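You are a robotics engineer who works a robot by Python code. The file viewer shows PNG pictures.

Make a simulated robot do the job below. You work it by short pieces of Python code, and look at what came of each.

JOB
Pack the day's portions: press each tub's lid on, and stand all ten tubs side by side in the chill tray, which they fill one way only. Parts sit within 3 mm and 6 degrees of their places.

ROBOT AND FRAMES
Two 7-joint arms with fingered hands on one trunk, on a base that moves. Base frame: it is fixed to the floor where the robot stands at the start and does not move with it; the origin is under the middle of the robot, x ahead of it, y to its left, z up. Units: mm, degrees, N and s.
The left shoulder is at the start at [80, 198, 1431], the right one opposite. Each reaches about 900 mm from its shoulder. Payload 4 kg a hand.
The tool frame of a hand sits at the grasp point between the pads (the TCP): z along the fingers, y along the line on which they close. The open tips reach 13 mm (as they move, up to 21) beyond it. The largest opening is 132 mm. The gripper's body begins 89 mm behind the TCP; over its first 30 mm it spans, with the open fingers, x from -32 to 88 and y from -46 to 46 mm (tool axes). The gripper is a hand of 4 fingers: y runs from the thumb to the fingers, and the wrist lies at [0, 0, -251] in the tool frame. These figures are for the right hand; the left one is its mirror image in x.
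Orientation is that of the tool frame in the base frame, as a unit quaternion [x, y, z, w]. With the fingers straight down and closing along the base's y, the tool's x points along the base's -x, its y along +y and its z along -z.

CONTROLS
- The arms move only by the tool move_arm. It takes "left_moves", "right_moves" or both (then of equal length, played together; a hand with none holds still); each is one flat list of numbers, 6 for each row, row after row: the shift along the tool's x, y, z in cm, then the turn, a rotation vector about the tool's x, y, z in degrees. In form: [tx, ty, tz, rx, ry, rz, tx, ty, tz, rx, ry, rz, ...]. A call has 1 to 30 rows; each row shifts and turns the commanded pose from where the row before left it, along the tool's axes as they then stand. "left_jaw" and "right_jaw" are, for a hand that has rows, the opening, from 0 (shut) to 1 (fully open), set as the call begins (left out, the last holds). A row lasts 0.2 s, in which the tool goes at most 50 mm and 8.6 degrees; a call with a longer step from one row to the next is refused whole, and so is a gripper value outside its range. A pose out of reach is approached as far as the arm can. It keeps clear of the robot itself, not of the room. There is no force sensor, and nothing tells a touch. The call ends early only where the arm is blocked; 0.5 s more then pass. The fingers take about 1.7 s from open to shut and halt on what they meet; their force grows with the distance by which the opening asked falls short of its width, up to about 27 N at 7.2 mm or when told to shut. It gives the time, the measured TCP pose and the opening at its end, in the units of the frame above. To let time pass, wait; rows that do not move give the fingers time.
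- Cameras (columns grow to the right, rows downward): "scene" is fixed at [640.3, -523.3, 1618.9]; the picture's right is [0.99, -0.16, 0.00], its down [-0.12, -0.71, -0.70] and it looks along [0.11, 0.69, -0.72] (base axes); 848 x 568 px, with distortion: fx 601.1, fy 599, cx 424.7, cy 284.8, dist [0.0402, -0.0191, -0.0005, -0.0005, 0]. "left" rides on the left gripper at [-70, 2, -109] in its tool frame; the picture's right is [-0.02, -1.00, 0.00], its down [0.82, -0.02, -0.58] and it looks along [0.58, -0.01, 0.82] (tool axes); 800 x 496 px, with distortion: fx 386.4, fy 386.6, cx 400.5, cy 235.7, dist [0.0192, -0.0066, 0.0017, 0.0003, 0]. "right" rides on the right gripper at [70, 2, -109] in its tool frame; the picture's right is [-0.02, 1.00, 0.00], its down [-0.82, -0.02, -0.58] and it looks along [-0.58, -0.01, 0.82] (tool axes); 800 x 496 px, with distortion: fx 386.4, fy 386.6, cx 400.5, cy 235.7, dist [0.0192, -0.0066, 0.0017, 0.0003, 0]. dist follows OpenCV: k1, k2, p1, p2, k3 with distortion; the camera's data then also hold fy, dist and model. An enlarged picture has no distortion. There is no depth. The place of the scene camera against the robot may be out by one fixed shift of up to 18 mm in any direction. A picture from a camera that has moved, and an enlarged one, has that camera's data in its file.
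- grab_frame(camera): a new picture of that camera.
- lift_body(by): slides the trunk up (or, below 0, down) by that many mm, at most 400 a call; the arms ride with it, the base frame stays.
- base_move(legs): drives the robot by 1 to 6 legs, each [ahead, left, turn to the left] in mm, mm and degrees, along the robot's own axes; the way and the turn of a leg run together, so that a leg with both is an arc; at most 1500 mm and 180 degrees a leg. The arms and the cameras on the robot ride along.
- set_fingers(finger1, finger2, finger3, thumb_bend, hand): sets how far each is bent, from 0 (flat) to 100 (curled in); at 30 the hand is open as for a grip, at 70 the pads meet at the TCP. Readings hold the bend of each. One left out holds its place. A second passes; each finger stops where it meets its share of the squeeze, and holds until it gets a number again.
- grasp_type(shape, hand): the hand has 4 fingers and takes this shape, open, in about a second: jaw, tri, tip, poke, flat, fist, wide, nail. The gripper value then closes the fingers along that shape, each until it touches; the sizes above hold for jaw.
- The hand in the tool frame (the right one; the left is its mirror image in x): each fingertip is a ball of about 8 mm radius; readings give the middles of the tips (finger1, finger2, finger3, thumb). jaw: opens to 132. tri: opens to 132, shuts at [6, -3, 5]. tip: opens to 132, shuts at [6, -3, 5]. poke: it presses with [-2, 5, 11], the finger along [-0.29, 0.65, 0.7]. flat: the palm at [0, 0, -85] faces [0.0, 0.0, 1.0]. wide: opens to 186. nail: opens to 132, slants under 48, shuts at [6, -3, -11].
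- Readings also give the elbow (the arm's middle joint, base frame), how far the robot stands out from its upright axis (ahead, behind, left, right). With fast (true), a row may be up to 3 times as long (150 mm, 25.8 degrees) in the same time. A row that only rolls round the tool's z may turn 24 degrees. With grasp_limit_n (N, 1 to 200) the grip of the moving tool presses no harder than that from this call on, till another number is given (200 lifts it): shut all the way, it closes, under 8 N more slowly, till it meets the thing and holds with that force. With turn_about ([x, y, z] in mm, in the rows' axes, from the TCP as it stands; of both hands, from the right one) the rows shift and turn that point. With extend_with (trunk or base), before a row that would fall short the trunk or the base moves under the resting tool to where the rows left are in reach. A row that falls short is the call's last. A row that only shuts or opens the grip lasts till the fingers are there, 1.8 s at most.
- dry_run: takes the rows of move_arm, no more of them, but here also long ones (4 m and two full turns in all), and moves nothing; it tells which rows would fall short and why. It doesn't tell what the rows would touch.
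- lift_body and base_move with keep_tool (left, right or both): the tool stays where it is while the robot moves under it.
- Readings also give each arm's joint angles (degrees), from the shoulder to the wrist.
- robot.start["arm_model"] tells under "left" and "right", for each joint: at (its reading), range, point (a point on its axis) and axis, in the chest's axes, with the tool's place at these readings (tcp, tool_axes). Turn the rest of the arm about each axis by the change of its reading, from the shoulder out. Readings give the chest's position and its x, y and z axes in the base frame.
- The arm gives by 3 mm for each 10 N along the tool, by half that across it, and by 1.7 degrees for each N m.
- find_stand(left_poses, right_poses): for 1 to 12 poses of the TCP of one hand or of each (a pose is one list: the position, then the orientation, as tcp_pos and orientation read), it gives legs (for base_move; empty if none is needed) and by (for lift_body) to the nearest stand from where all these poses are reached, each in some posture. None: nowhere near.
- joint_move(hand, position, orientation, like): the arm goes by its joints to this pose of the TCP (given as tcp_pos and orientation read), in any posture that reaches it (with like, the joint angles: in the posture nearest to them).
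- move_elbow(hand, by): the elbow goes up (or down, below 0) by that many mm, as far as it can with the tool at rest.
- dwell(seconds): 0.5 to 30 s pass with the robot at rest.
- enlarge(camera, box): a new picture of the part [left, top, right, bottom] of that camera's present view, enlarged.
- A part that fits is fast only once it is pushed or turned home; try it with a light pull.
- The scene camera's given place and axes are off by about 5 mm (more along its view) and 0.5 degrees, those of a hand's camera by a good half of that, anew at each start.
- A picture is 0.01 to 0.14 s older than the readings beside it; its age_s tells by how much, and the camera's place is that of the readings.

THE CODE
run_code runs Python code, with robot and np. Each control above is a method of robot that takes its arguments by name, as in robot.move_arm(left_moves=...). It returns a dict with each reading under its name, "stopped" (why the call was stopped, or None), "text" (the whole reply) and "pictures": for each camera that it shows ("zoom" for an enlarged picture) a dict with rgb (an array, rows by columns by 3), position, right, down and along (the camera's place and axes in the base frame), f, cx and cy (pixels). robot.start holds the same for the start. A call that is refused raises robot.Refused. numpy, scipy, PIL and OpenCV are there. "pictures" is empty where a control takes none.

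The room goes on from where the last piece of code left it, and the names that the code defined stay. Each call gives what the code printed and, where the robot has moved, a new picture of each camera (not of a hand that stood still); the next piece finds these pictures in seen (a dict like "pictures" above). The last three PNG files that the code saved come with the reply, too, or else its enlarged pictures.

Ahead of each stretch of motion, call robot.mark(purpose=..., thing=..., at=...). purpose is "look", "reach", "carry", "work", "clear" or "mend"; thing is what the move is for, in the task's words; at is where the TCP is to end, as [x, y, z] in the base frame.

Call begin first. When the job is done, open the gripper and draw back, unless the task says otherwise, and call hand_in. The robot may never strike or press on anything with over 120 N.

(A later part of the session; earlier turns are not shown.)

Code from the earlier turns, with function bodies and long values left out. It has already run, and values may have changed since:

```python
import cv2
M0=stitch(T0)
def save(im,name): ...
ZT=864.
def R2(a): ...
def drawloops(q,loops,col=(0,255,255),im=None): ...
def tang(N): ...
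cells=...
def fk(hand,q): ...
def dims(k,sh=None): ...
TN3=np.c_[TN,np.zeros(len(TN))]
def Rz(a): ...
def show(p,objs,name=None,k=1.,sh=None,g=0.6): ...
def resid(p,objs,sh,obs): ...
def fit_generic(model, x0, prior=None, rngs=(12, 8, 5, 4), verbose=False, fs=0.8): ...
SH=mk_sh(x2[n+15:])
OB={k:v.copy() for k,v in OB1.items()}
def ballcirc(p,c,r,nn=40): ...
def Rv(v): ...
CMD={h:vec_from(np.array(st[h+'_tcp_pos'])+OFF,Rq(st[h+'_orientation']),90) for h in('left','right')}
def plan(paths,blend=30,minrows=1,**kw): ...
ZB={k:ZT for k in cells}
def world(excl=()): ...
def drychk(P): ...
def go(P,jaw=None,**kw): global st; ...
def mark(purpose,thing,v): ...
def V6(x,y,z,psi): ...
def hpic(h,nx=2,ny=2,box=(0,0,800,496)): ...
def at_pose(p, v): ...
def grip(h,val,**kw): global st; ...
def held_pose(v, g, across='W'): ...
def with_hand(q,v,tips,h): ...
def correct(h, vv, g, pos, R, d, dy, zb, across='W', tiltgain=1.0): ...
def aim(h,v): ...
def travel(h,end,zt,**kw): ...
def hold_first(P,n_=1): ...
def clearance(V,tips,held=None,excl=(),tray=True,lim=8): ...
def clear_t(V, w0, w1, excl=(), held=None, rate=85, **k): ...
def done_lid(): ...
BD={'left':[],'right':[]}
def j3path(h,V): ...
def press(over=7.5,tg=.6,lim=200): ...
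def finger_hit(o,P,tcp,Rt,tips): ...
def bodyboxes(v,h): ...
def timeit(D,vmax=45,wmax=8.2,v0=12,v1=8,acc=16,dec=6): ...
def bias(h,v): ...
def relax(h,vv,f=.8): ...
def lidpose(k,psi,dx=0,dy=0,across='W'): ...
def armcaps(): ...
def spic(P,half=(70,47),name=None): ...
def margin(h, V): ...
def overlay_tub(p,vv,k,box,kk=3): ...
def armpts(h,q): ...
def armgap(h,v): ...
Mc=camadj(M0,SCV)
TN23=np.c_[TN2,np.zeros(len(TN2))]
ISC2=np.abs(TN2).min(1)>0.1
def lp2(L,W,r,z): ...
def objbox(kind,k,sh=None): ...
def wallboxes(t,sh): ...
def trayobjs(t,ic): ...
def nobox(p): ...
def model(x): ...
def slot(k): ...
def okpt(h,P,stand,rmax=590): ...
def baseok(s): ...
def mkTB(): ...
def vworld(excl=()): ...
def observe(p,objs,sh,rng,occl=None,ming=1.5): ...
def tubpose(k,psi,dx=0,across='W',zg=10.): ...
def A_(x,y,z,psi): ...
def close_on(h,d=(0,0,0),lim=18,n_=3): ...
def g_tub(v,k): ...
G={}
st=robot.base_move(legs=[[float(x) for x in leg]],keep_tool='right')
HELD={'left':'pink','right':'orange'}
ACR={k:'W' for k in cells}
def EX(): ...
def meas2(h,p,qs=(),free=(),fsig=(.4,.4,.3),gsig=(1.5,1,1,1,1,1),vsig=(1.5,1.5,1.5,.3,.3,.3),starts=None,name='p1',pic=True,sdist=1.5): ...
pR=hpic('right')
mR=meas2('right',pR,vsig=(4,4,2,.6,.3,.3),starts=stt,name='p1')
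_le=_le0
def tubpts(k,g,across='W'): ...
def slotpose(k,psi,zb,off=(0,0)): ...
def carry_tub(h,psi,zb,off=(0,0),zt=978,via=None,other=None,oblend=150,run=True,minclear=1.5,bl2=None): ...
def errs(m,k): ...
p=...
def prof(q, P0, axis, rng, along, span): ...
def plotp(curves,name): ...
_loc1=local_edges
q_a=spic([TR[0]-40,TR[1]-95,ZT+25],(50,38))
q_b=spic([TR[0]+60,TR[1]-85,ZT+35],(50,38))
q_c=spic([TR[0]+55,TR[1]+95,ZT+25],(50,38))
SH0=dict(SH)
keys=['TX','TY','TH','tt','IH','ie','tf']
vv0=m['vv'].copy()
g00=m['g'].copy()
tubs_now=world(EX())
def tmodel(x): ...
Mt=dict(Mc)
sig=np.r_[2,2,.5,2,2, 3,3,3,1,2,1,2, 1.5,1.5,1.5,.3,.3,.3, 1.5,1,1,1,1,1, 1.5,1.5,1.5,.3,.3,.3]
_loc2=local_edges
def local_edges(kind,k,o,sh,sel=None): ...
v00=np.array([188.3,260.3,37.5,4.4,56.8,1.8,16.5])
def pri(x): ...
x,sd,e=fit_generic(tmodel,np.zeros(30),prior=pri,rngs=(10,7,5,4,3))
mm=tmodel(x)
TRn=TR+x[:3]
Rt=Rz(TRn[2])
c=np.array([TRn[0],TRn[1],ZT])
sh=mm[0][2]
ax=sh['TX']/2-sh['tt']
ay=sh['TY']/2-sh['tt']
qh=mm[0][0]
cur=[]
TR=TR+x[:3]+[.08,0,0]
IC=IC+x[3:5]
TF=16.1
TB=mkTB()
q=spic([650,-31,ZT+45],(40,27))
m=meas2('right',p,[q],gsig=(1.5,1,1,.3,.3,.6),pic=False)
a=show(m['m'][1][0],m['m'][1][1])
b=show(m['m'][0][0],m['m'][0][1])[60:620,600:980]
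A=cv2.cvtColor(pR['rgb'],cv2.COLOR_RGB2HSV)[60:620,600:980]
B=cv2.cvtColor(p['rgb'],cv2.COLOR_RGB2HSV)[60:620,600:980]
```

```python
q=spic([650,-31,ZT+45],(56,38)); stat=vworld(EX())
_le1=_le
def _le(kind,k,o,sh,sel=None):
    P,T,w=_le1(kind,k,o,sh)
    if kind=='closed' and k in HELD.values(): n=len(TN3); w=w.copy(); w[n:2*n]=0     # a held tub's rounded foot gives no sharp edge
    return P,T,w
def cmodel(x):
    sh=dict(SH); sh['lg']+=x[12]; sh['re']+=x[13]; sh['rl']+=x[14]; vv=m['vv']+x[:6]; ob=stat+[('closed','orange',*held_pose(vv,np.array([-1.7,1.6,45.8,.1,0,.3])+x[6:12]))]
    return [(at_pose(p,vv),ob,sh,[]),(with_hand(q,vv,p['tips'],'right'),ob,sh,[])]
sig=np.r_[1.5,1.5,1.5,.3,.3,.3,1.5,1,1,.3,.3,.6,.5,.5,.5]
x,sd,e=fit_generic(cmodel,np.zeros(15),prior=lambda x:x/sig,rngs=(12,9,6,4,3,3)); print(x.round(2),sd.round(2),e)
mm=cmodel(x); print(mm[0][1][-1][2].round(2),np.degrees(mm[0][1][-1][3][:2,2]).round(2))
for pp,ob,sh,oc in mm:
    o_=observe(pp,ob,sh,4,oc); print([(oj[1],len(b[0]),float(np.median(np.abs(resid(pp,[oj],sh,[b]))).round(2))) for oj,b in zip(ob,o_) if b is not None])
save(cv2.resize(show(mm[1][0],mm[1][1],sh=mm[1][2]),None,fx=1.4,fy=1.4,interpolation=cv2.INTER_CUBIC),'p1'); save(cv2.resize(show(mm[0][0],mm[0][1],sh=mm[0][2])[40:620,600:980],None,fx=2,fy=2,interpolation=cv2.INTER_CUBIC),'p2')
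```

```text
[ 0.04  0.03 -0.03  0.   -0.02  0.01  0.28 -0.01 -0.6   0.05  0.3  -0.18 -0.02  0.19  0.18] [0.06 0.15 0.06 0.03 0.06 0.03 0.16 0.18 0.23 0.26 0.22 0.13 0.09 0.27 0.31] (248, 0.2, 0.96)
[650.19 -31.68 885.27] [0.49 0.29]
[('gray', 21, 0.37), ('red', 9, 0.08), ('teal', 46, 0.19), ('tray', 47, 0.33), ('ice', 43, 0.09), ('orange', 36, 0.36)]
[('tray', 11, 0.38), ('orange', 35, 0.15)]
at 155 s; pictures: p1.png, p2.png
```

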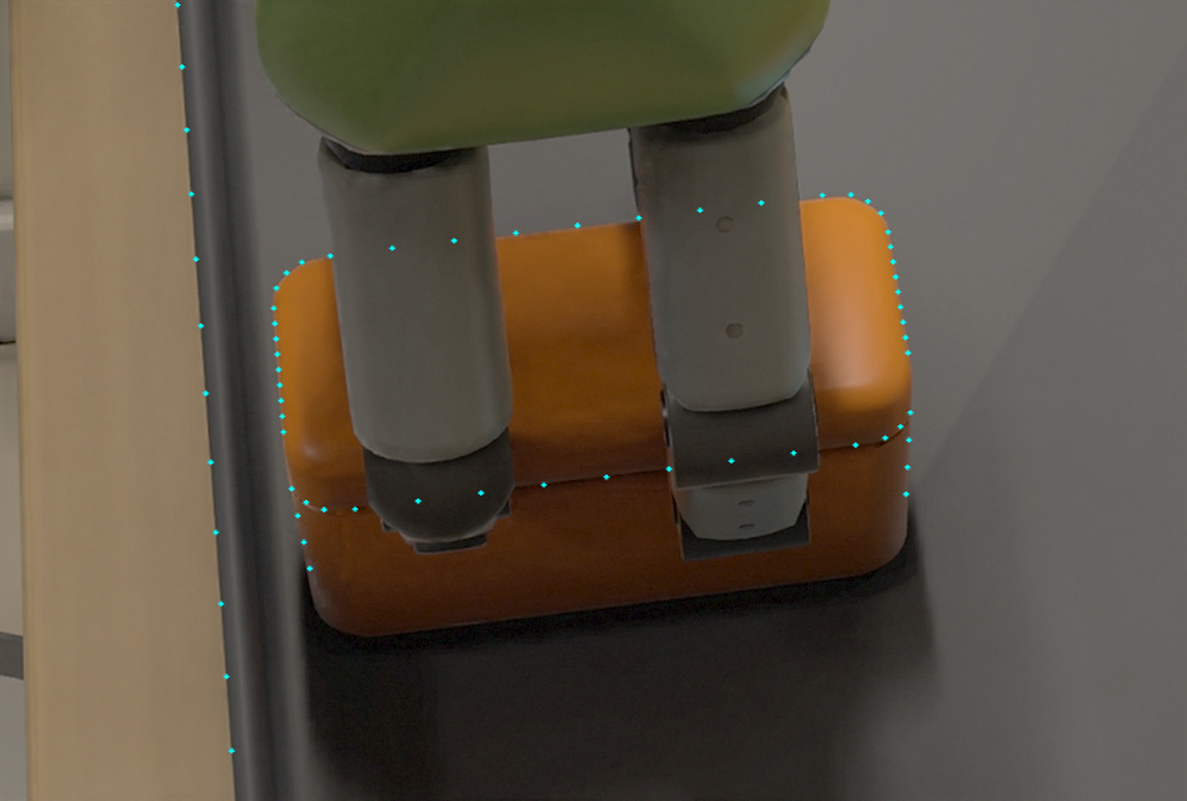

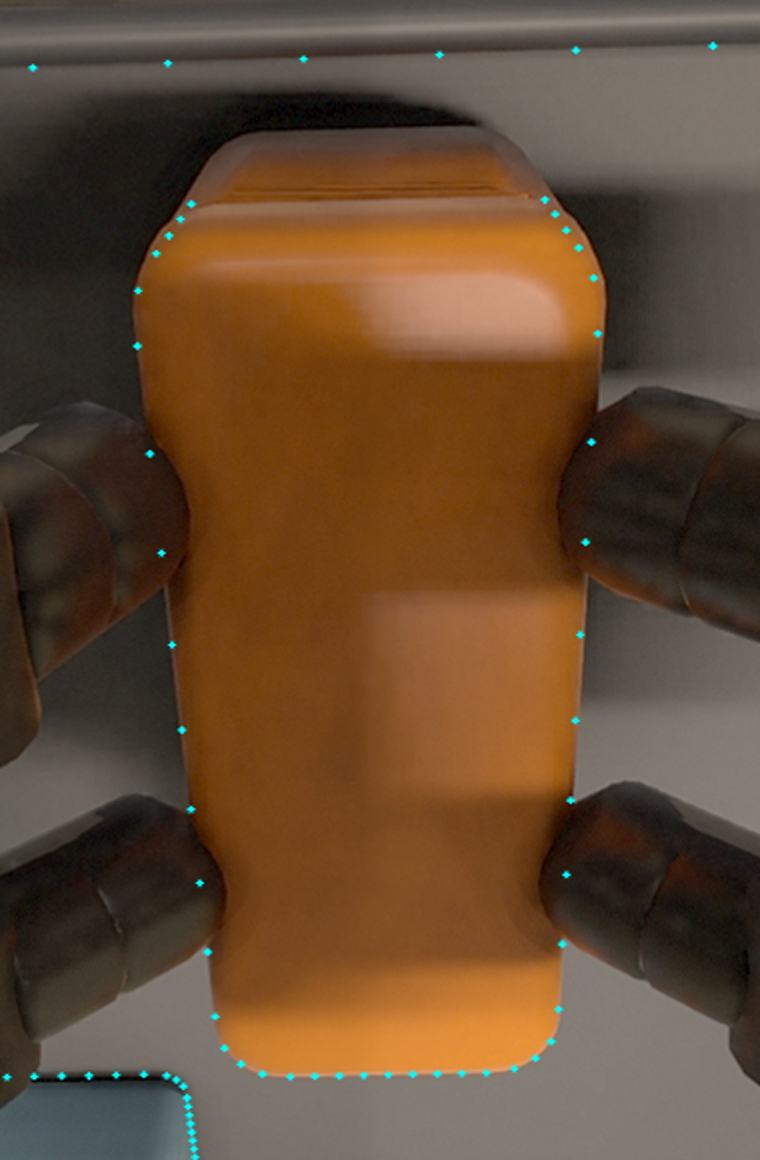

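```python
G['orange']=np.array([-1.4,1.6,45.3,.15,.7,.15]); BD['right'].append((CMD['right'].copy(),m['vv']-CMD['right']))
def meas3(h,free=(),half=(60,42),**kw):
    k=HELD[h]; s=slot(k); p=hpic(h); q=spic([s[0],s[1],ZT+48],half); q['caps']=[c_ for c_ in q['caps'] if c_[2][1]!=45]
    m=meas2(h,p,[q],free=free,**kw); m['d'],m['dy']=errs(m,k); return m
c=CMD['right'].copy(); mid=c+[-5.8,1.0,-2.5,.2,0,0]; end=c+[-5.8,1.0,-5.7,.2,0,0]
P=plan({'right':[mid,end]},blend=2,v0=4,v1=3,minrows=3); mark('carry','orange tub',end); go(P)
m=meas3('right',gsig=(1,.6,1,.5,.7,.5))
```

```text
right 3 rows t 156.9 cmd [642.4 -31.  925.   90.3] meas-cmd [-0.84 -1.83  1.3   0.21 -0.12  0.11] w 30.6
["right joints allow a turn about the tool's z of: [230.0, -130.0]"]
scores [(114, 0.0), (114, 0.0), (114, 0.0), (114, 0.0), (114, 0.0), (114, 0.0), (95, 1.0), (94, 1.0)]
right hand-cmd [ 0.11 -1.07  0.58  0.13 -0.01  0.09] hand-read [ 0.95  0.76 -0.72 -0.08  0.11 -0.02] g [-1.1   1.72 44.37  0.15  0.64  0.21] (233, 0.21, 0.95) sd [0.07 0.13 0.06]
orange to go [ 0.53 -0.43] yaw -0.31 bottom 17.21 tilt [0.73 0.16]
at 157 s; pictures: scene, right, p1.png, p2.png
```

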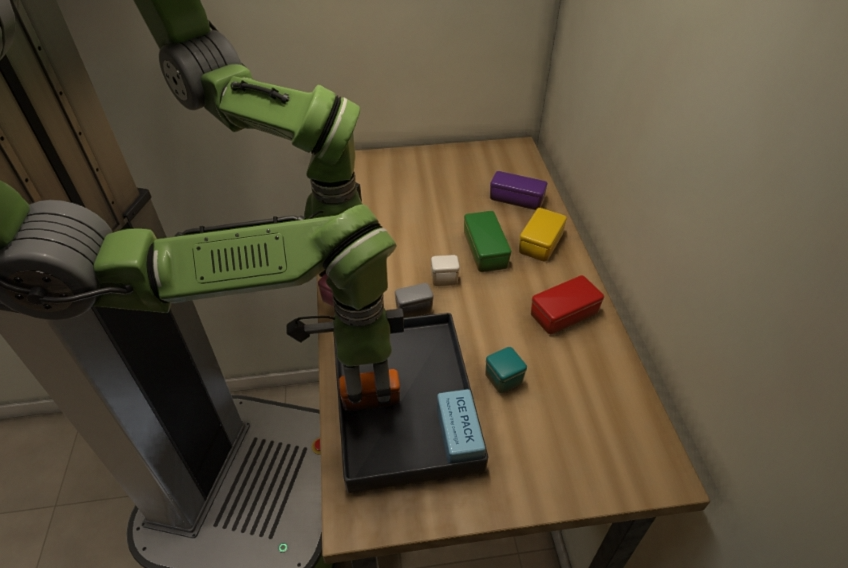

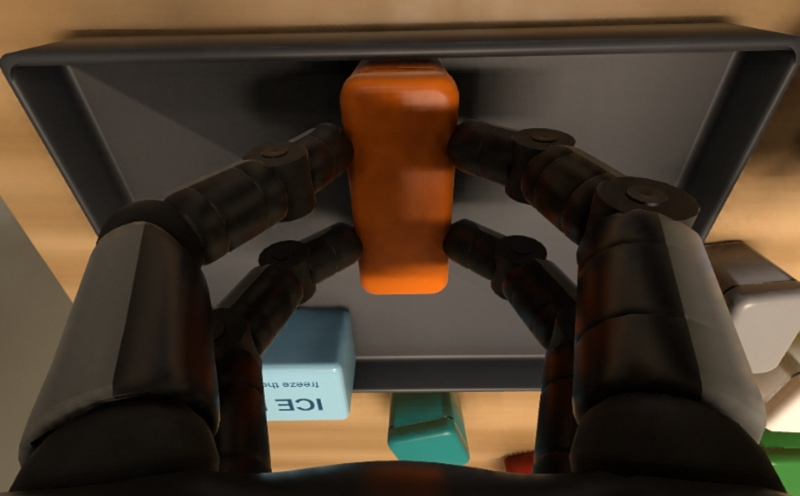

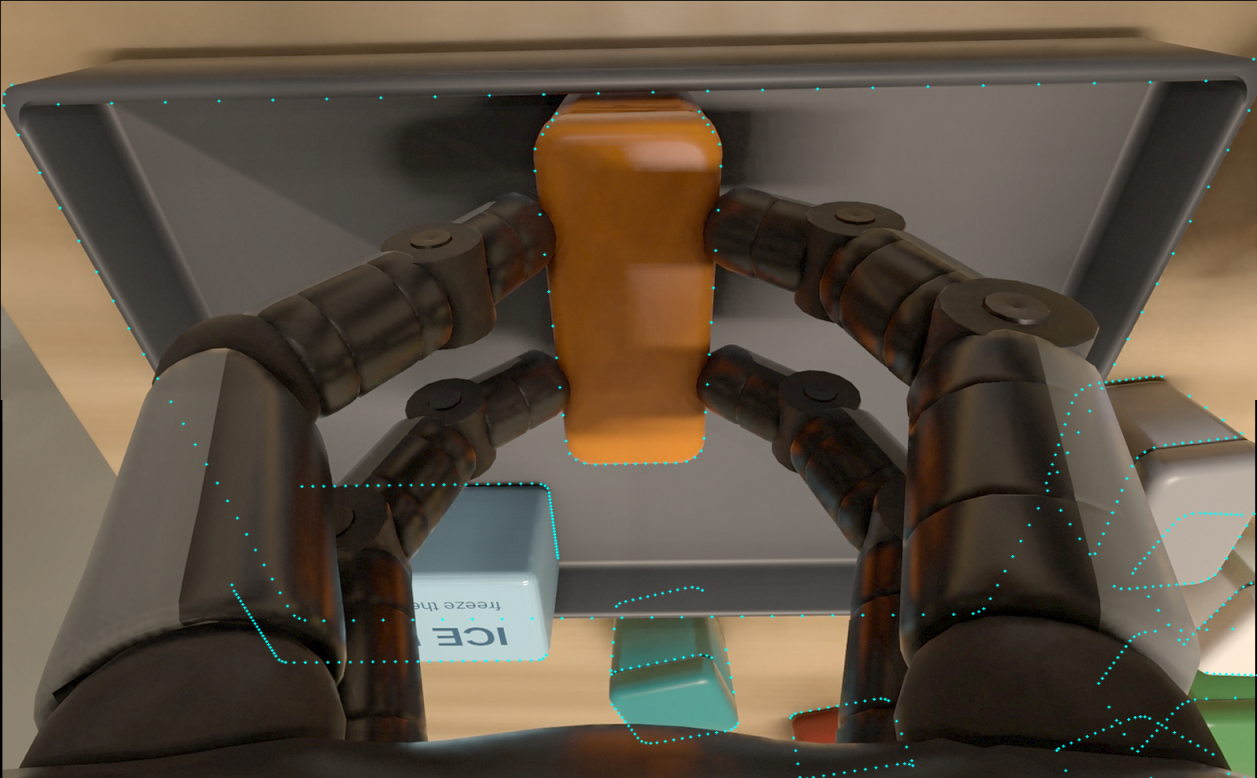

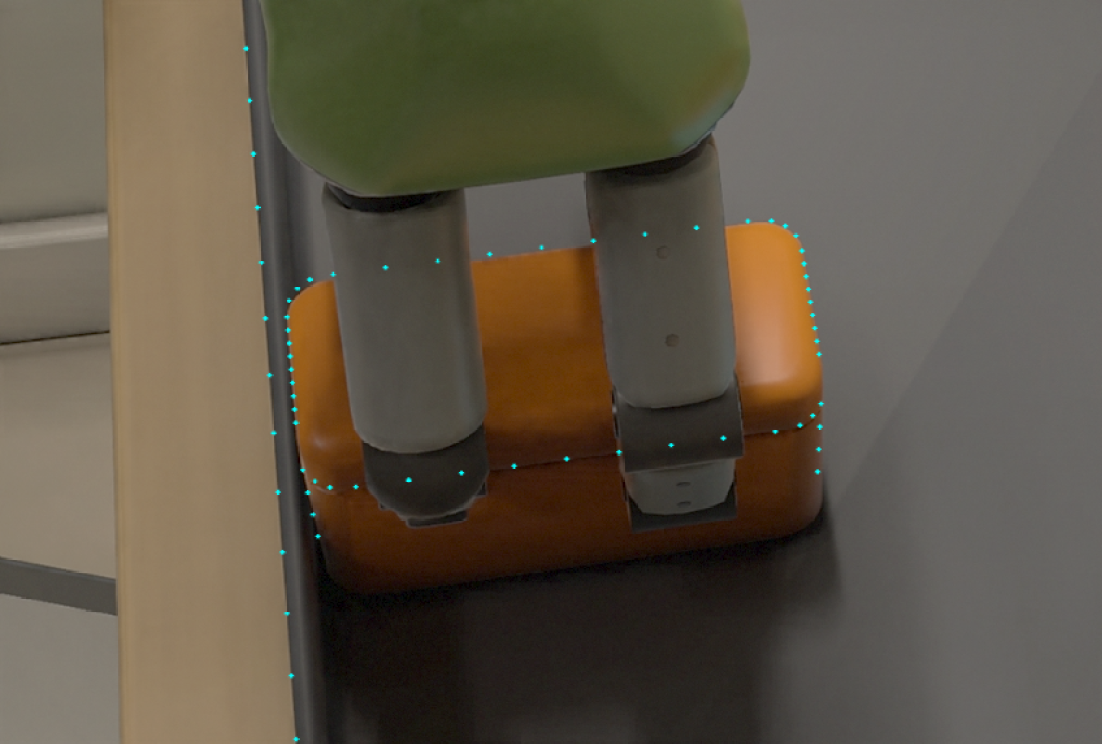

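```python
def placed(h,m,zb=None):
    k=HELD[h]; s=slot(k); OB['tub',k]=np.array([m['pos'][0],m['pos'][1],s[2]-m['dy']]); ZB[k]=ZT+TF; HELD[h]=None; return k
TF=16.3
c=CMD['right'].copy(); up=c+[0,0,62,0,0,0]; park=V6(505,-310,995,60)
PR=hold_first(plan({'right':[up,V6(635,-200,995,75),park]},blend={'right':[(30,60),(100,100)]},v0=8,v1=8),1)['right']
i0=int(np.argmax(PR[:,2]>c[2]+30)); print(len(PR),i0)
tg=slotpose('pink',-90,21,(-5,5)); end=aim('left',tg); ov=end.copy(); ov[2]=985
PL=plan({'left':[V6(690,70,985,-58),ov,end]},blend={'left':[(80,80),(50,30)]},v0=6,v1=5,vmax=38)['left']; print(len(PL))
N=max(len(PR)-i0,len(PL)); padn=lambda V,N:np.vstack([V]+[V[-1:]]*(N-len(V)))
B={'right':padn(PR[i0:],N),'left':padn(PL,N)}
print('gap',np.linalg.norm(B['right'][:,:2]-B['left'][:,:2],axis=1).round())
OBs=(OB['tub','orange'].copy(),ZB['orange']); placed('right',m)
print('right',clear_t(PR,34,50,tray=TB),margin('right',PR)); print('left',clearance(PL,st['left_fingertips'],tubpts('pink',G['pink']),excl=EX(),tray=TB),margin('left',PL))
full={'right':np.vstack([PR[:i0],B['right']]),'left':np.vstack([PL[:1]]*i0+[B['left']])}; print(drychk(full))
```

```text
15 3
14
gap [184. 210. 232. 246. 257. 262. 261. 256. 252. 249. 253. 259. 259. 259.]
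right {('f', ('closed', 'orange')): 5.3} {'rear': -106, 'j7': (-70, -51), 'short': 0.0, 'j6': -133}
left {('h', 'wall3'): 6.1, ('h', 'ice'): 6.5} {'rear': -58, 'j7': (11, 60), 'short': 0.0, 'j6': -135}
every row is in reach
at 157 s; pictures: scene
```

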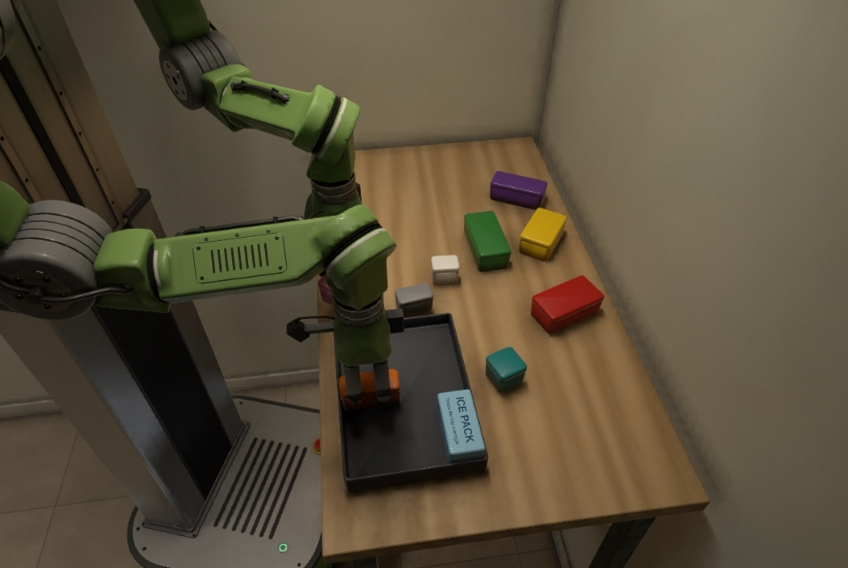

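```python
park=V6(520,-320,985,60); up=c+[8,0,55,0,0,0]; up[:2]=c[:2]
PR=plan({'right':[up,V6(690,-170,985,78),park]},blend={'right':[(25,40),(110,130)]},v0=10,v1=8)['right']; i0=int(np.argmax(PR[:,2]>c[2]+25))
print(st['right_joint angles'],fk('right',st['right_joint angles'])[2][2].round(),j3path('right',PR),margin('right',PR),clear_t(PR,50,50,tray=TB))
N=max(len(PR)-i0,len(PL)); B={'right':padn(PR[i0:],N),'left':padn(PL,N)}; gap=np.linalg.norm(B['right'][:,:2]-B['left'][:,:2],axis=1); print(gap.round())
full={'right':np.vstack([PR[:i0],B['right']]),'left':np.vstack([PL[:1]]*i0+[B['left']])}; dr=drychk(full); print(dr)
if 'every row' in dr and gap.min()>175:
    mark('clear','orange tub',PR[i0]); grip('right',50/132)
    if go({'right':PR[:i0+1]}):
        mark('carry','pink tub',PL[-1])
        if go(B): m=meas3('left',free=['orange'],fsig=(.7,.7,.5),gsig=(1.2,.8,1.2,.5,.7,.6),vsig=(2,2,2,.4,.3,.3),sdist=2)
```

```text
[-17.4, -43.9, 76.2, 63.5, 39.7, -118.1, -54.6] [ -33. -233. -121.] [(-31, -232, -54, 0), (-38, -231, -50, 0), (-16, -202, -54, 0), (-8, -181, -59, 0), (-7, -161, -64, 0), (0, -149, -68, 0), (6, -145, -70, 0), (7, -144, -70, 0)] {'rear': -106, 'j7': (-70, -50), 'short': 0.0, 'j6': -130} {('f', ('closed', 'orange')): 6.9}
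[189. 220. 240. 251. 259. 262. 259. 254. 249. 246. 250. 256. 256. 256.]
every row is in reach
t 158.1 w 50.4 [[18.1, 33.3, 4.2], [-17.6, 33.0, 4.4], [-18.3, -32.5, 5.4], [19.1, -33.3, 4.8]] None
right 2 rows t 159.0 cmd [645.5 -39.9 973.7  89.5] meas-cmd [-2.18 -1.24  1.93  0.07 -0.11  0.12] w 49.2
["right joints allow a turn about the tool's z of: [220.0, -150.0]"]
right 13 rows t 162.6 cmd [ 520. -320.  985.   60.] meas-cmd [-2.5  -1.3  -0.3   0.09 -0.08  0.14] w 48.9
left 13 rows t 162.6 cmd [ 689.1 -128.1  927.6  -90.8] meas-cmd [-0.76 -0.2  -0.81 -0.09  0.23 -0.  ] w 41.4
["left joints allow a turn about the tool's z of: [190.0, -160.0]", "right joints allow a turn about the tool's z of: [250.0, -120.0]"]
scores [(81, 0.0), (68, 0.9), (68, 0.9), (68, 0.9), (68, 0.9), (68, 0.9), (68, 0.9), (65, 2.2)]
left hand-cmd [-0.04  1.63 -0.97 -0.29  0.28  0.02] hand-read [ 0.72  1.84 -0.17 -0.2   0.05  0.02] g [-2.6  -0.07 42.02 -0.29  0.22 -0.65] (161, 0.23, 0.91) sd [0.2  0.11 0.23]
    orange [ 1.1  -0.65 -0.23] [0.27 0.35 0.36]
pink to go [ 5.43 -6.74] yaw 0.32 bottom 20.62 tilt [-0.2   0.01]
at 163 s; pictures: scene, right, left, p1.png, p2.png
```

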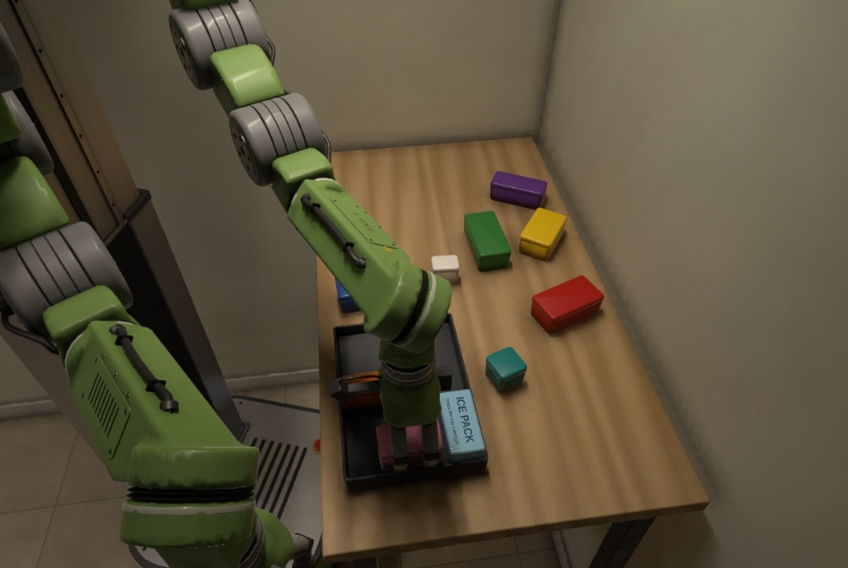

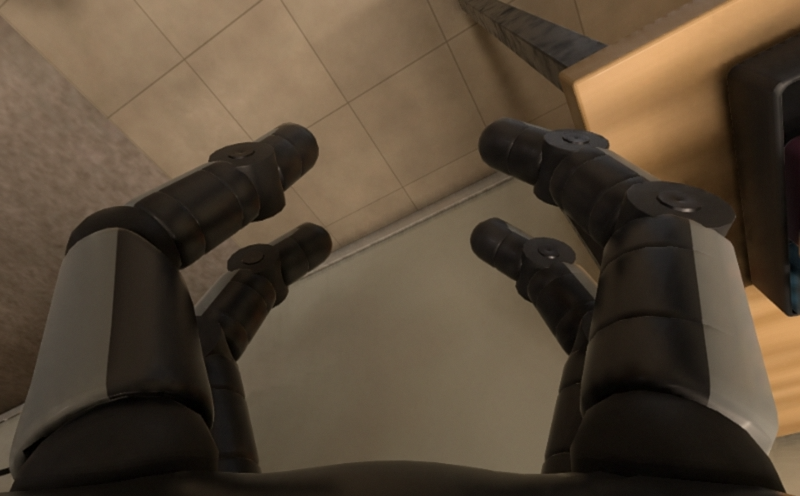

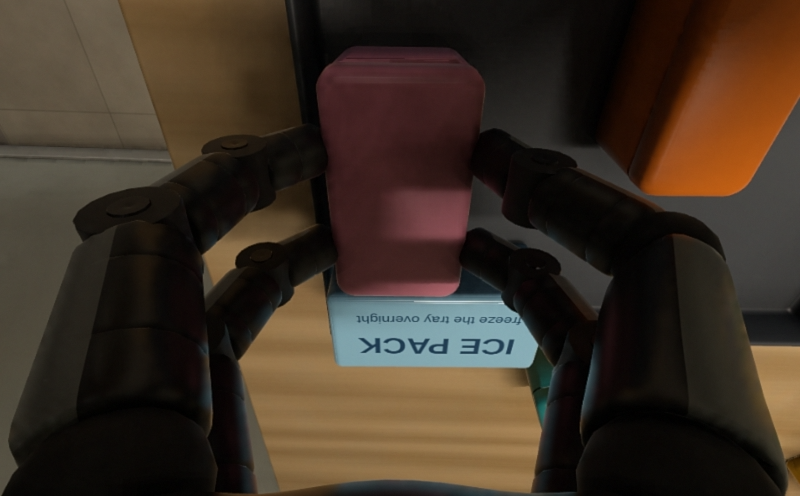

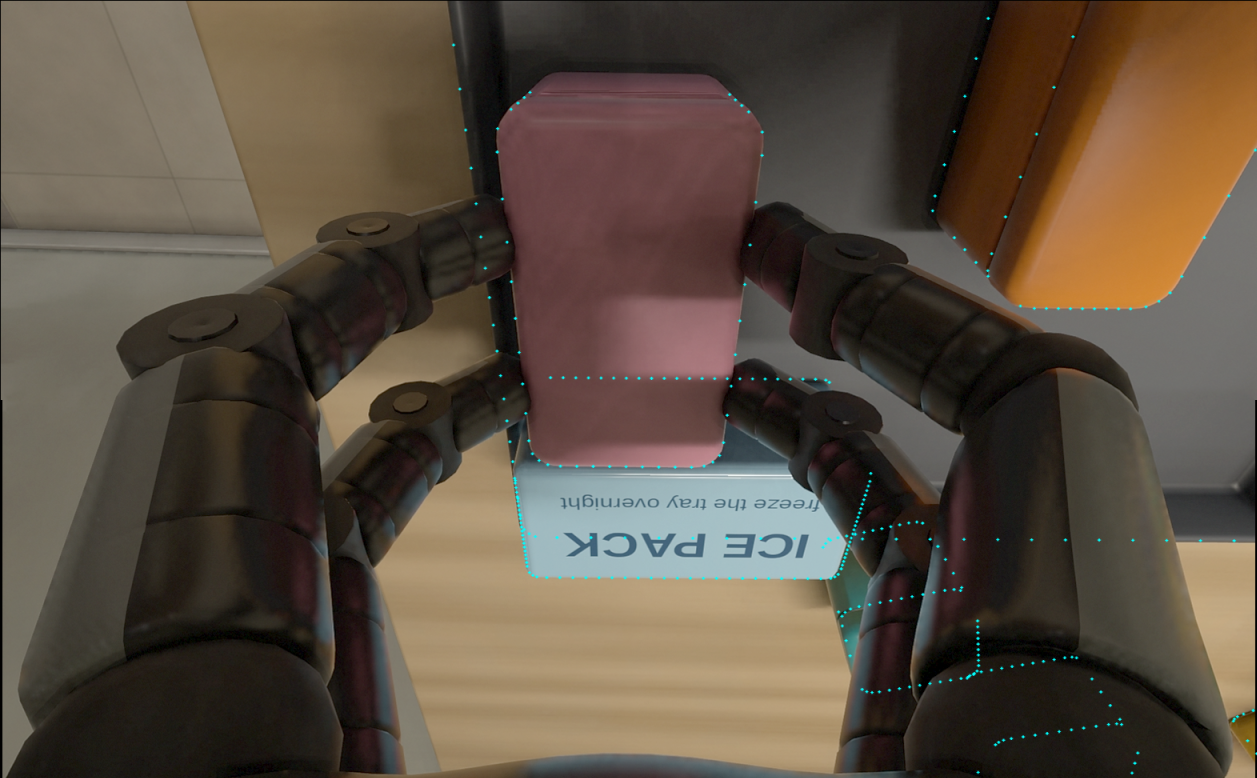

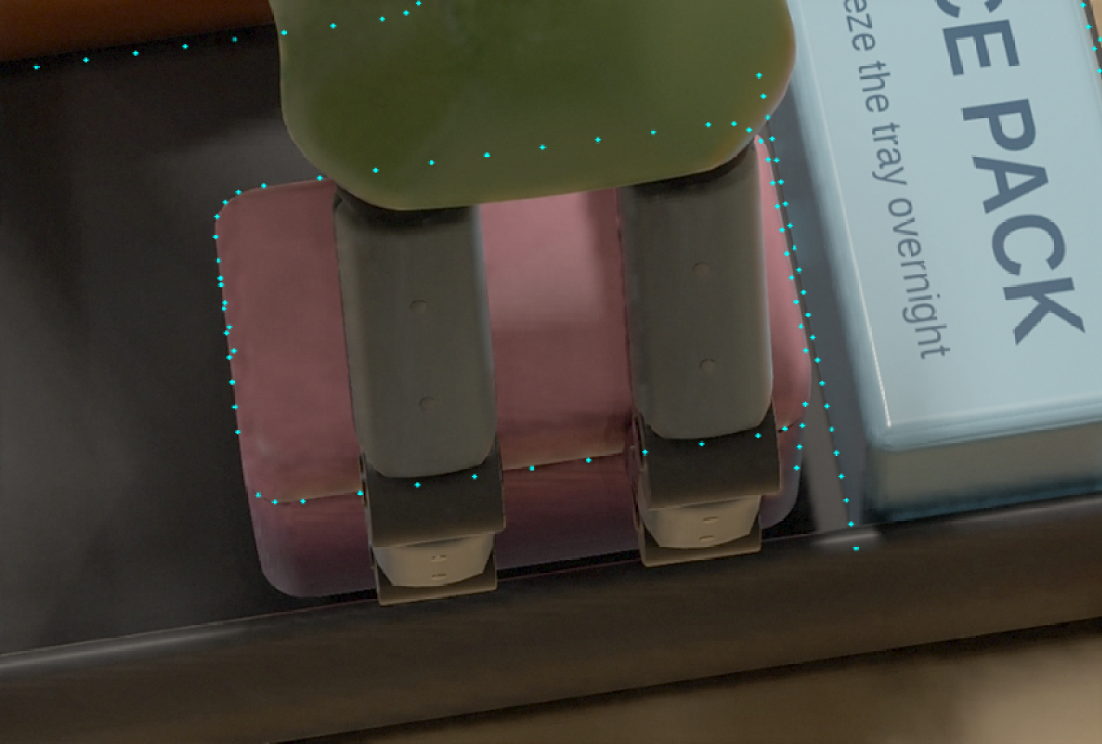

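```python
def settle(h,m,zb=None,adj=(0,0),lead=.45,rows=3):
    zb=TF-.4 if zb is None else zb; k=HELD[h]; G[k]=m['g'].copy()
    end=correct(h,m['vv'],m['g'],m['pos'],m['R'],m['d']+adj,m['dy'],ZT+zb,ACR[k],tiltgain=0); c=CMD[h].copy(); dz=c[2]-end[2]
    mid=end.copy(); mid[2]=c[2]-min(dz*lead,2.); print('move',(end-c).round(2))
    P=plan({h:[mid,end]},blend=1.5,v0=4,v1=3,minrows=rows); mark('carry',k+' tub',end); return go(P)
BD['left'].append((CMD['left'].copy(),m['vv']-CMD['left']))
settle('left',m,adj=(-.2,.3))
m=meas3('left',free=['orange'],fsig=(.7,.7,.5),gsig=(.8,.6,.8,.5,.7,.5))
```

```text
move [ 5.23 -6.42 -4.72  0.32  0.    0.  ]
left 3 rows t 163.6 cmd [ 694.3 -134.5  922.9  -90.5] meas-cmd [-1.49 -0.68  1.01 -0.41  0.23  0.11] w 41.4
["left joints allow a turn about the tool's z of: [180.0, -160.0]"]
scores [(70, 0.0), (69, 0.0), (69, 0.0), (69, 0.0), (69, 0.0), (69, 0.0), (69, 0.0), (57, 0.5)]
left hand-cmd [ 0.14  0.49  0.19 -0.3   0.37  0.24] hand-read [ 1.63  1.17 -0.82  0.11  0.14  0.13] g [-2.67 -0.06 42.02 -0.24  0.63 -0.52] (132, 0.23, 0.95) sd [0.21 0.15 0.26]
    orange [ 0.91 -0.51  0.02] [0.27 0.34 0.35]
pink to go [0.26 0.79] yaw 0.14 bottom 17.07 tilt [-0.38 -0.13]
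at 164 s; pictures: scene, left, p1.png, p2.png
```

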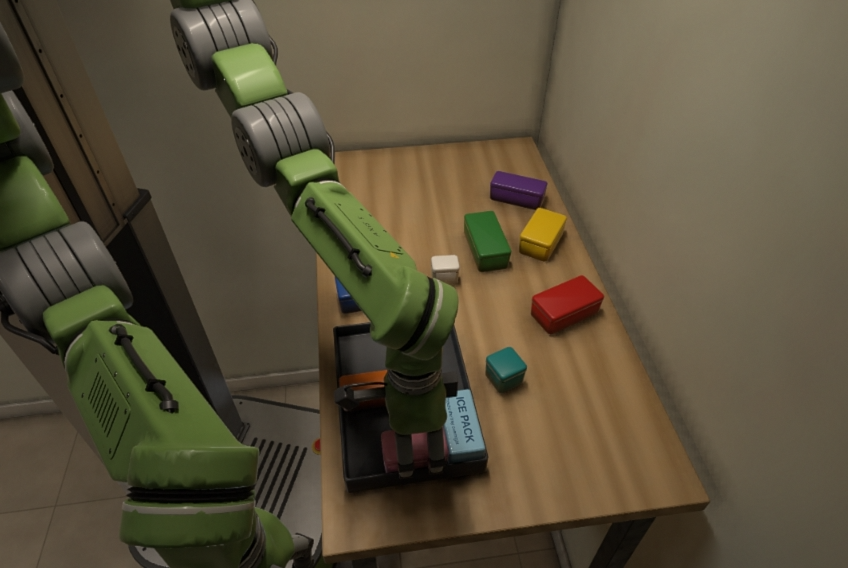

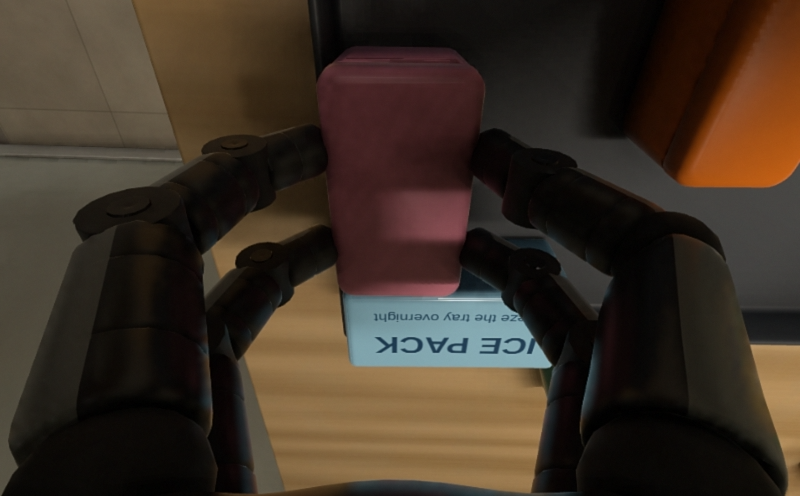

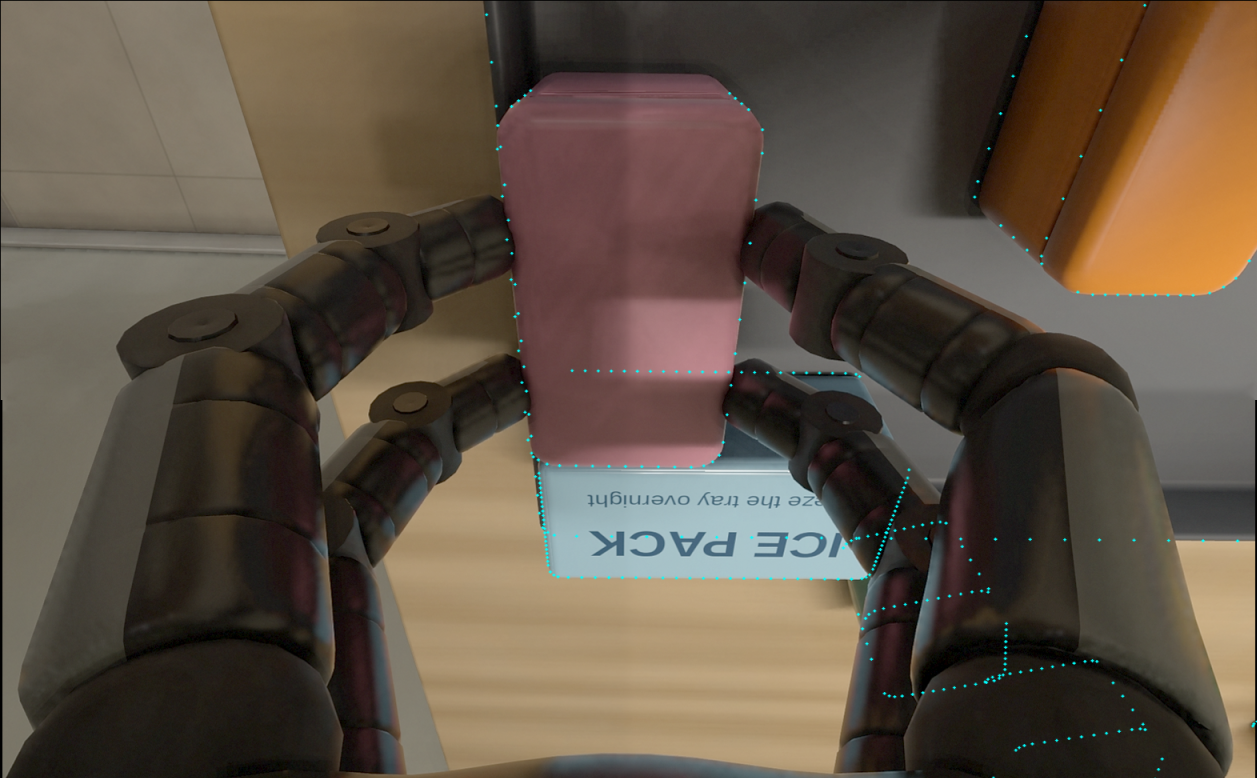

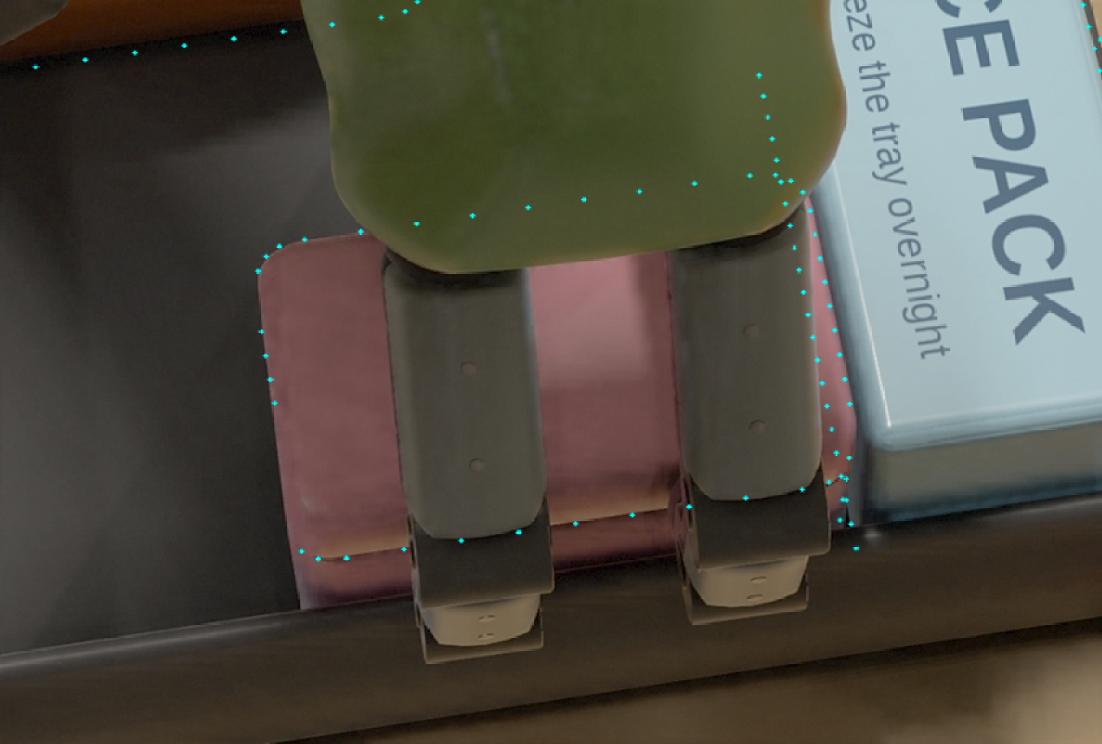

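```python
TF=16.7
def next_tub(h,m,w_rel,k2,psi,dx=0,across='W',zg=9.8,w_extra=22,zt=968,via=None,other=None,run=True):
    k=placed(h,m); ACR[k2]=across; tgt=tubpose(k2,psi,dx,across,zg); end=aim(h,tgt); w1=dims(k2)[1 if across=='W' else 0]+w_extra
    wps,bl=travel(h,end,zt); bl[0]=(min(bl[0][0],20),50)
    if via is not None: wps.insert(1,via); bl.insert(1,(150,150))
    paths={h:wps}; blends={h:bl}
    if other: paths.update(other); blends.update({o:150 for o in other})
    P=plan(paths,blend=blends,v0=10,v1=5); b=np.linspace(bias(h,CMD[h]),bias(h,tgt),len(P[h]))*[1,1,1,0,0,0]
    dr=drychk(P); cl=clear_t(P[h]+b,w_rel,w1,excl=EX(),tray=TB); print(len(P[h])-1,'rows',dr,cl,margin(h,P[h]))
    if not run or 'every row' not in dr or min(list(cl.values())+[9])<.5: HELD[h]=k; return None
    mark('clear',k+' tub',CMD[h]); grip(h,w_rel/132)
    mark('reach',k2+' tub',end)
    if go(P,jaw={h:w1/132}): return tgt
def check2(h,tgt):
    p=hpic(h); m=meas2(h,p,pic=False,sdist=2); v=m['vv']; print('off target',(v-tgt).round(1)); BD[h].append((CMD[h].copy(),v-CMD[h]))
    q=m['m'][0][0]; im=show(q,m['m'][0][1]); im=drawloops(q,[ballcirc(q,v[:3]+Rv(v)@t,8) for t in p['tips']],im=im,col=(255,0,255)); save(cv2.resize(im,None,fx=.6,fy=.6,interpolation=cv2.INTER_AREA),'p3')
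    return v
def refit_tray(ks,pics=None,name='p1',sig=(1.5,1.5,1)):
    # tubs standing in the tray, from sharp scene pictures
    qs=[]
    for P_ in([655,-100],[735,-100],[655,35],[735,35]):
        q=spic([*P_,ZT+52],(62,46)); q['boxes']=[]; q['hands']=[]
        for h in CMD:
            vv=CMD[h]+bias(h,CMD[h]); q['hands'].append((vv[:3],Rv(vv),np.array(st[h+'_fingertips']))); q['boxes']+=bodyboxes(vv,h)
        qs.append(q)
    oth=[o for o in vworld(EX()) if o[1] not in ks]
    def ob(x): return [('closed',k,np.array([OB['tub',k][0]+x[3*i],OB['tub',k][1]+x[3*i+1],ZB[k]]),Rz(OB['tub',k][2]+x[3*i+2])) for i,k in enumerate(ks)]
    x,sd,e=fit_generic(lambda x:[(q,ob(x),SH,oth) for q in qs],np.zeros(3*len(ks)),prior=lambda x:x/np.tile(sig,len(ks)),rngs=(8,6,4,3,3)); print(e)
    o_=ob(x)
    for i,k in enumerate(ks):
        v=OB['tub',k]+x[3*i:3*i+3]; print(k,'moved',x[3*i:3*i+3].round(2),'sd',sd[3*i:3*i+3].round(2),'off slot',(v-slot(k)).round(2))
        if sd[3*i:3*i+2].max()<.5: OB['tub',k]=v
    if name: save(cv2.resize(np.vstack([np.hstack([show(qs[i],o_+oth[-2:]) [:560,:760] for i in ii]) for ii in((2,3),(0,1))]),None,fx=.9,fy=.9,interpolation=cv2.INTER_AREA),name)
    return qs
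BD['left'].append((CMD['left'].copy(),(m['vv']-CMD['left'])*[1,1,0,1,1,1]+[0,0,-.7,0,0,0])); ZB['orange']=ZT+TF
tgt=next_tub('left',m,62,'purple',-120,dx=-22.5)
if tgt is not None: v=check2('left',tgt); qs=refit_tray(['orange','pink'])
```

```text
20 rows every row is in reach {} {'rear': -20, 'j7': (-88, 14), 'short': 0.0, 'j6': -138}
t 164.8 w 61.6 [[-17.9, 38.8, 4.8], [17.6, 38.8, 5.0], [18.2, -39.4, 5.2], [-18.7, -38.9, 4.8]] None
left 20 rows t 169.6 cmd [ 964.5  421.5  907.6 -120.6] meas-cmd [ 1.5  -0.52  0.87 -0.02  0.08 -0.14] w 67.7
["left joints allow a turn about the tool's z of: [80.0, -270.0]"]
scores [(32, 0.0), (32, 0.0), (32, 0.0), (32, 0.0), (32, 0.0), (32, 0.0), (31, 0.3), (31, 0.3)]
left hand-cmd [ 1.84 -1.58  0.82 -0.12  0.46 -0.09] hand-read [ 0.34 -1.06 -0.05 -0.1   0.37  0.05] g [0. 0. 0. 0. 0. 0.] (84, 0.26, 0.92) sd [0.16 0.11 0.19]
off target [ 1.8 -1.6  0.8 -0.1  0.5 -0.1]
(185, 0.19, 0.99)
orange moved [ 0.56 -0.4  -0.03] sd [0.04 0.07 0.16] off slot [0.03 0.02 0.28]
pink moved [ 0.21 -0.41  0.1 ] sd [0.05 0.05 0.12] off slot [-0.05 -1.21 -0.05]
at 170 s; pictures: scene, left, p3.png, p1.png
```

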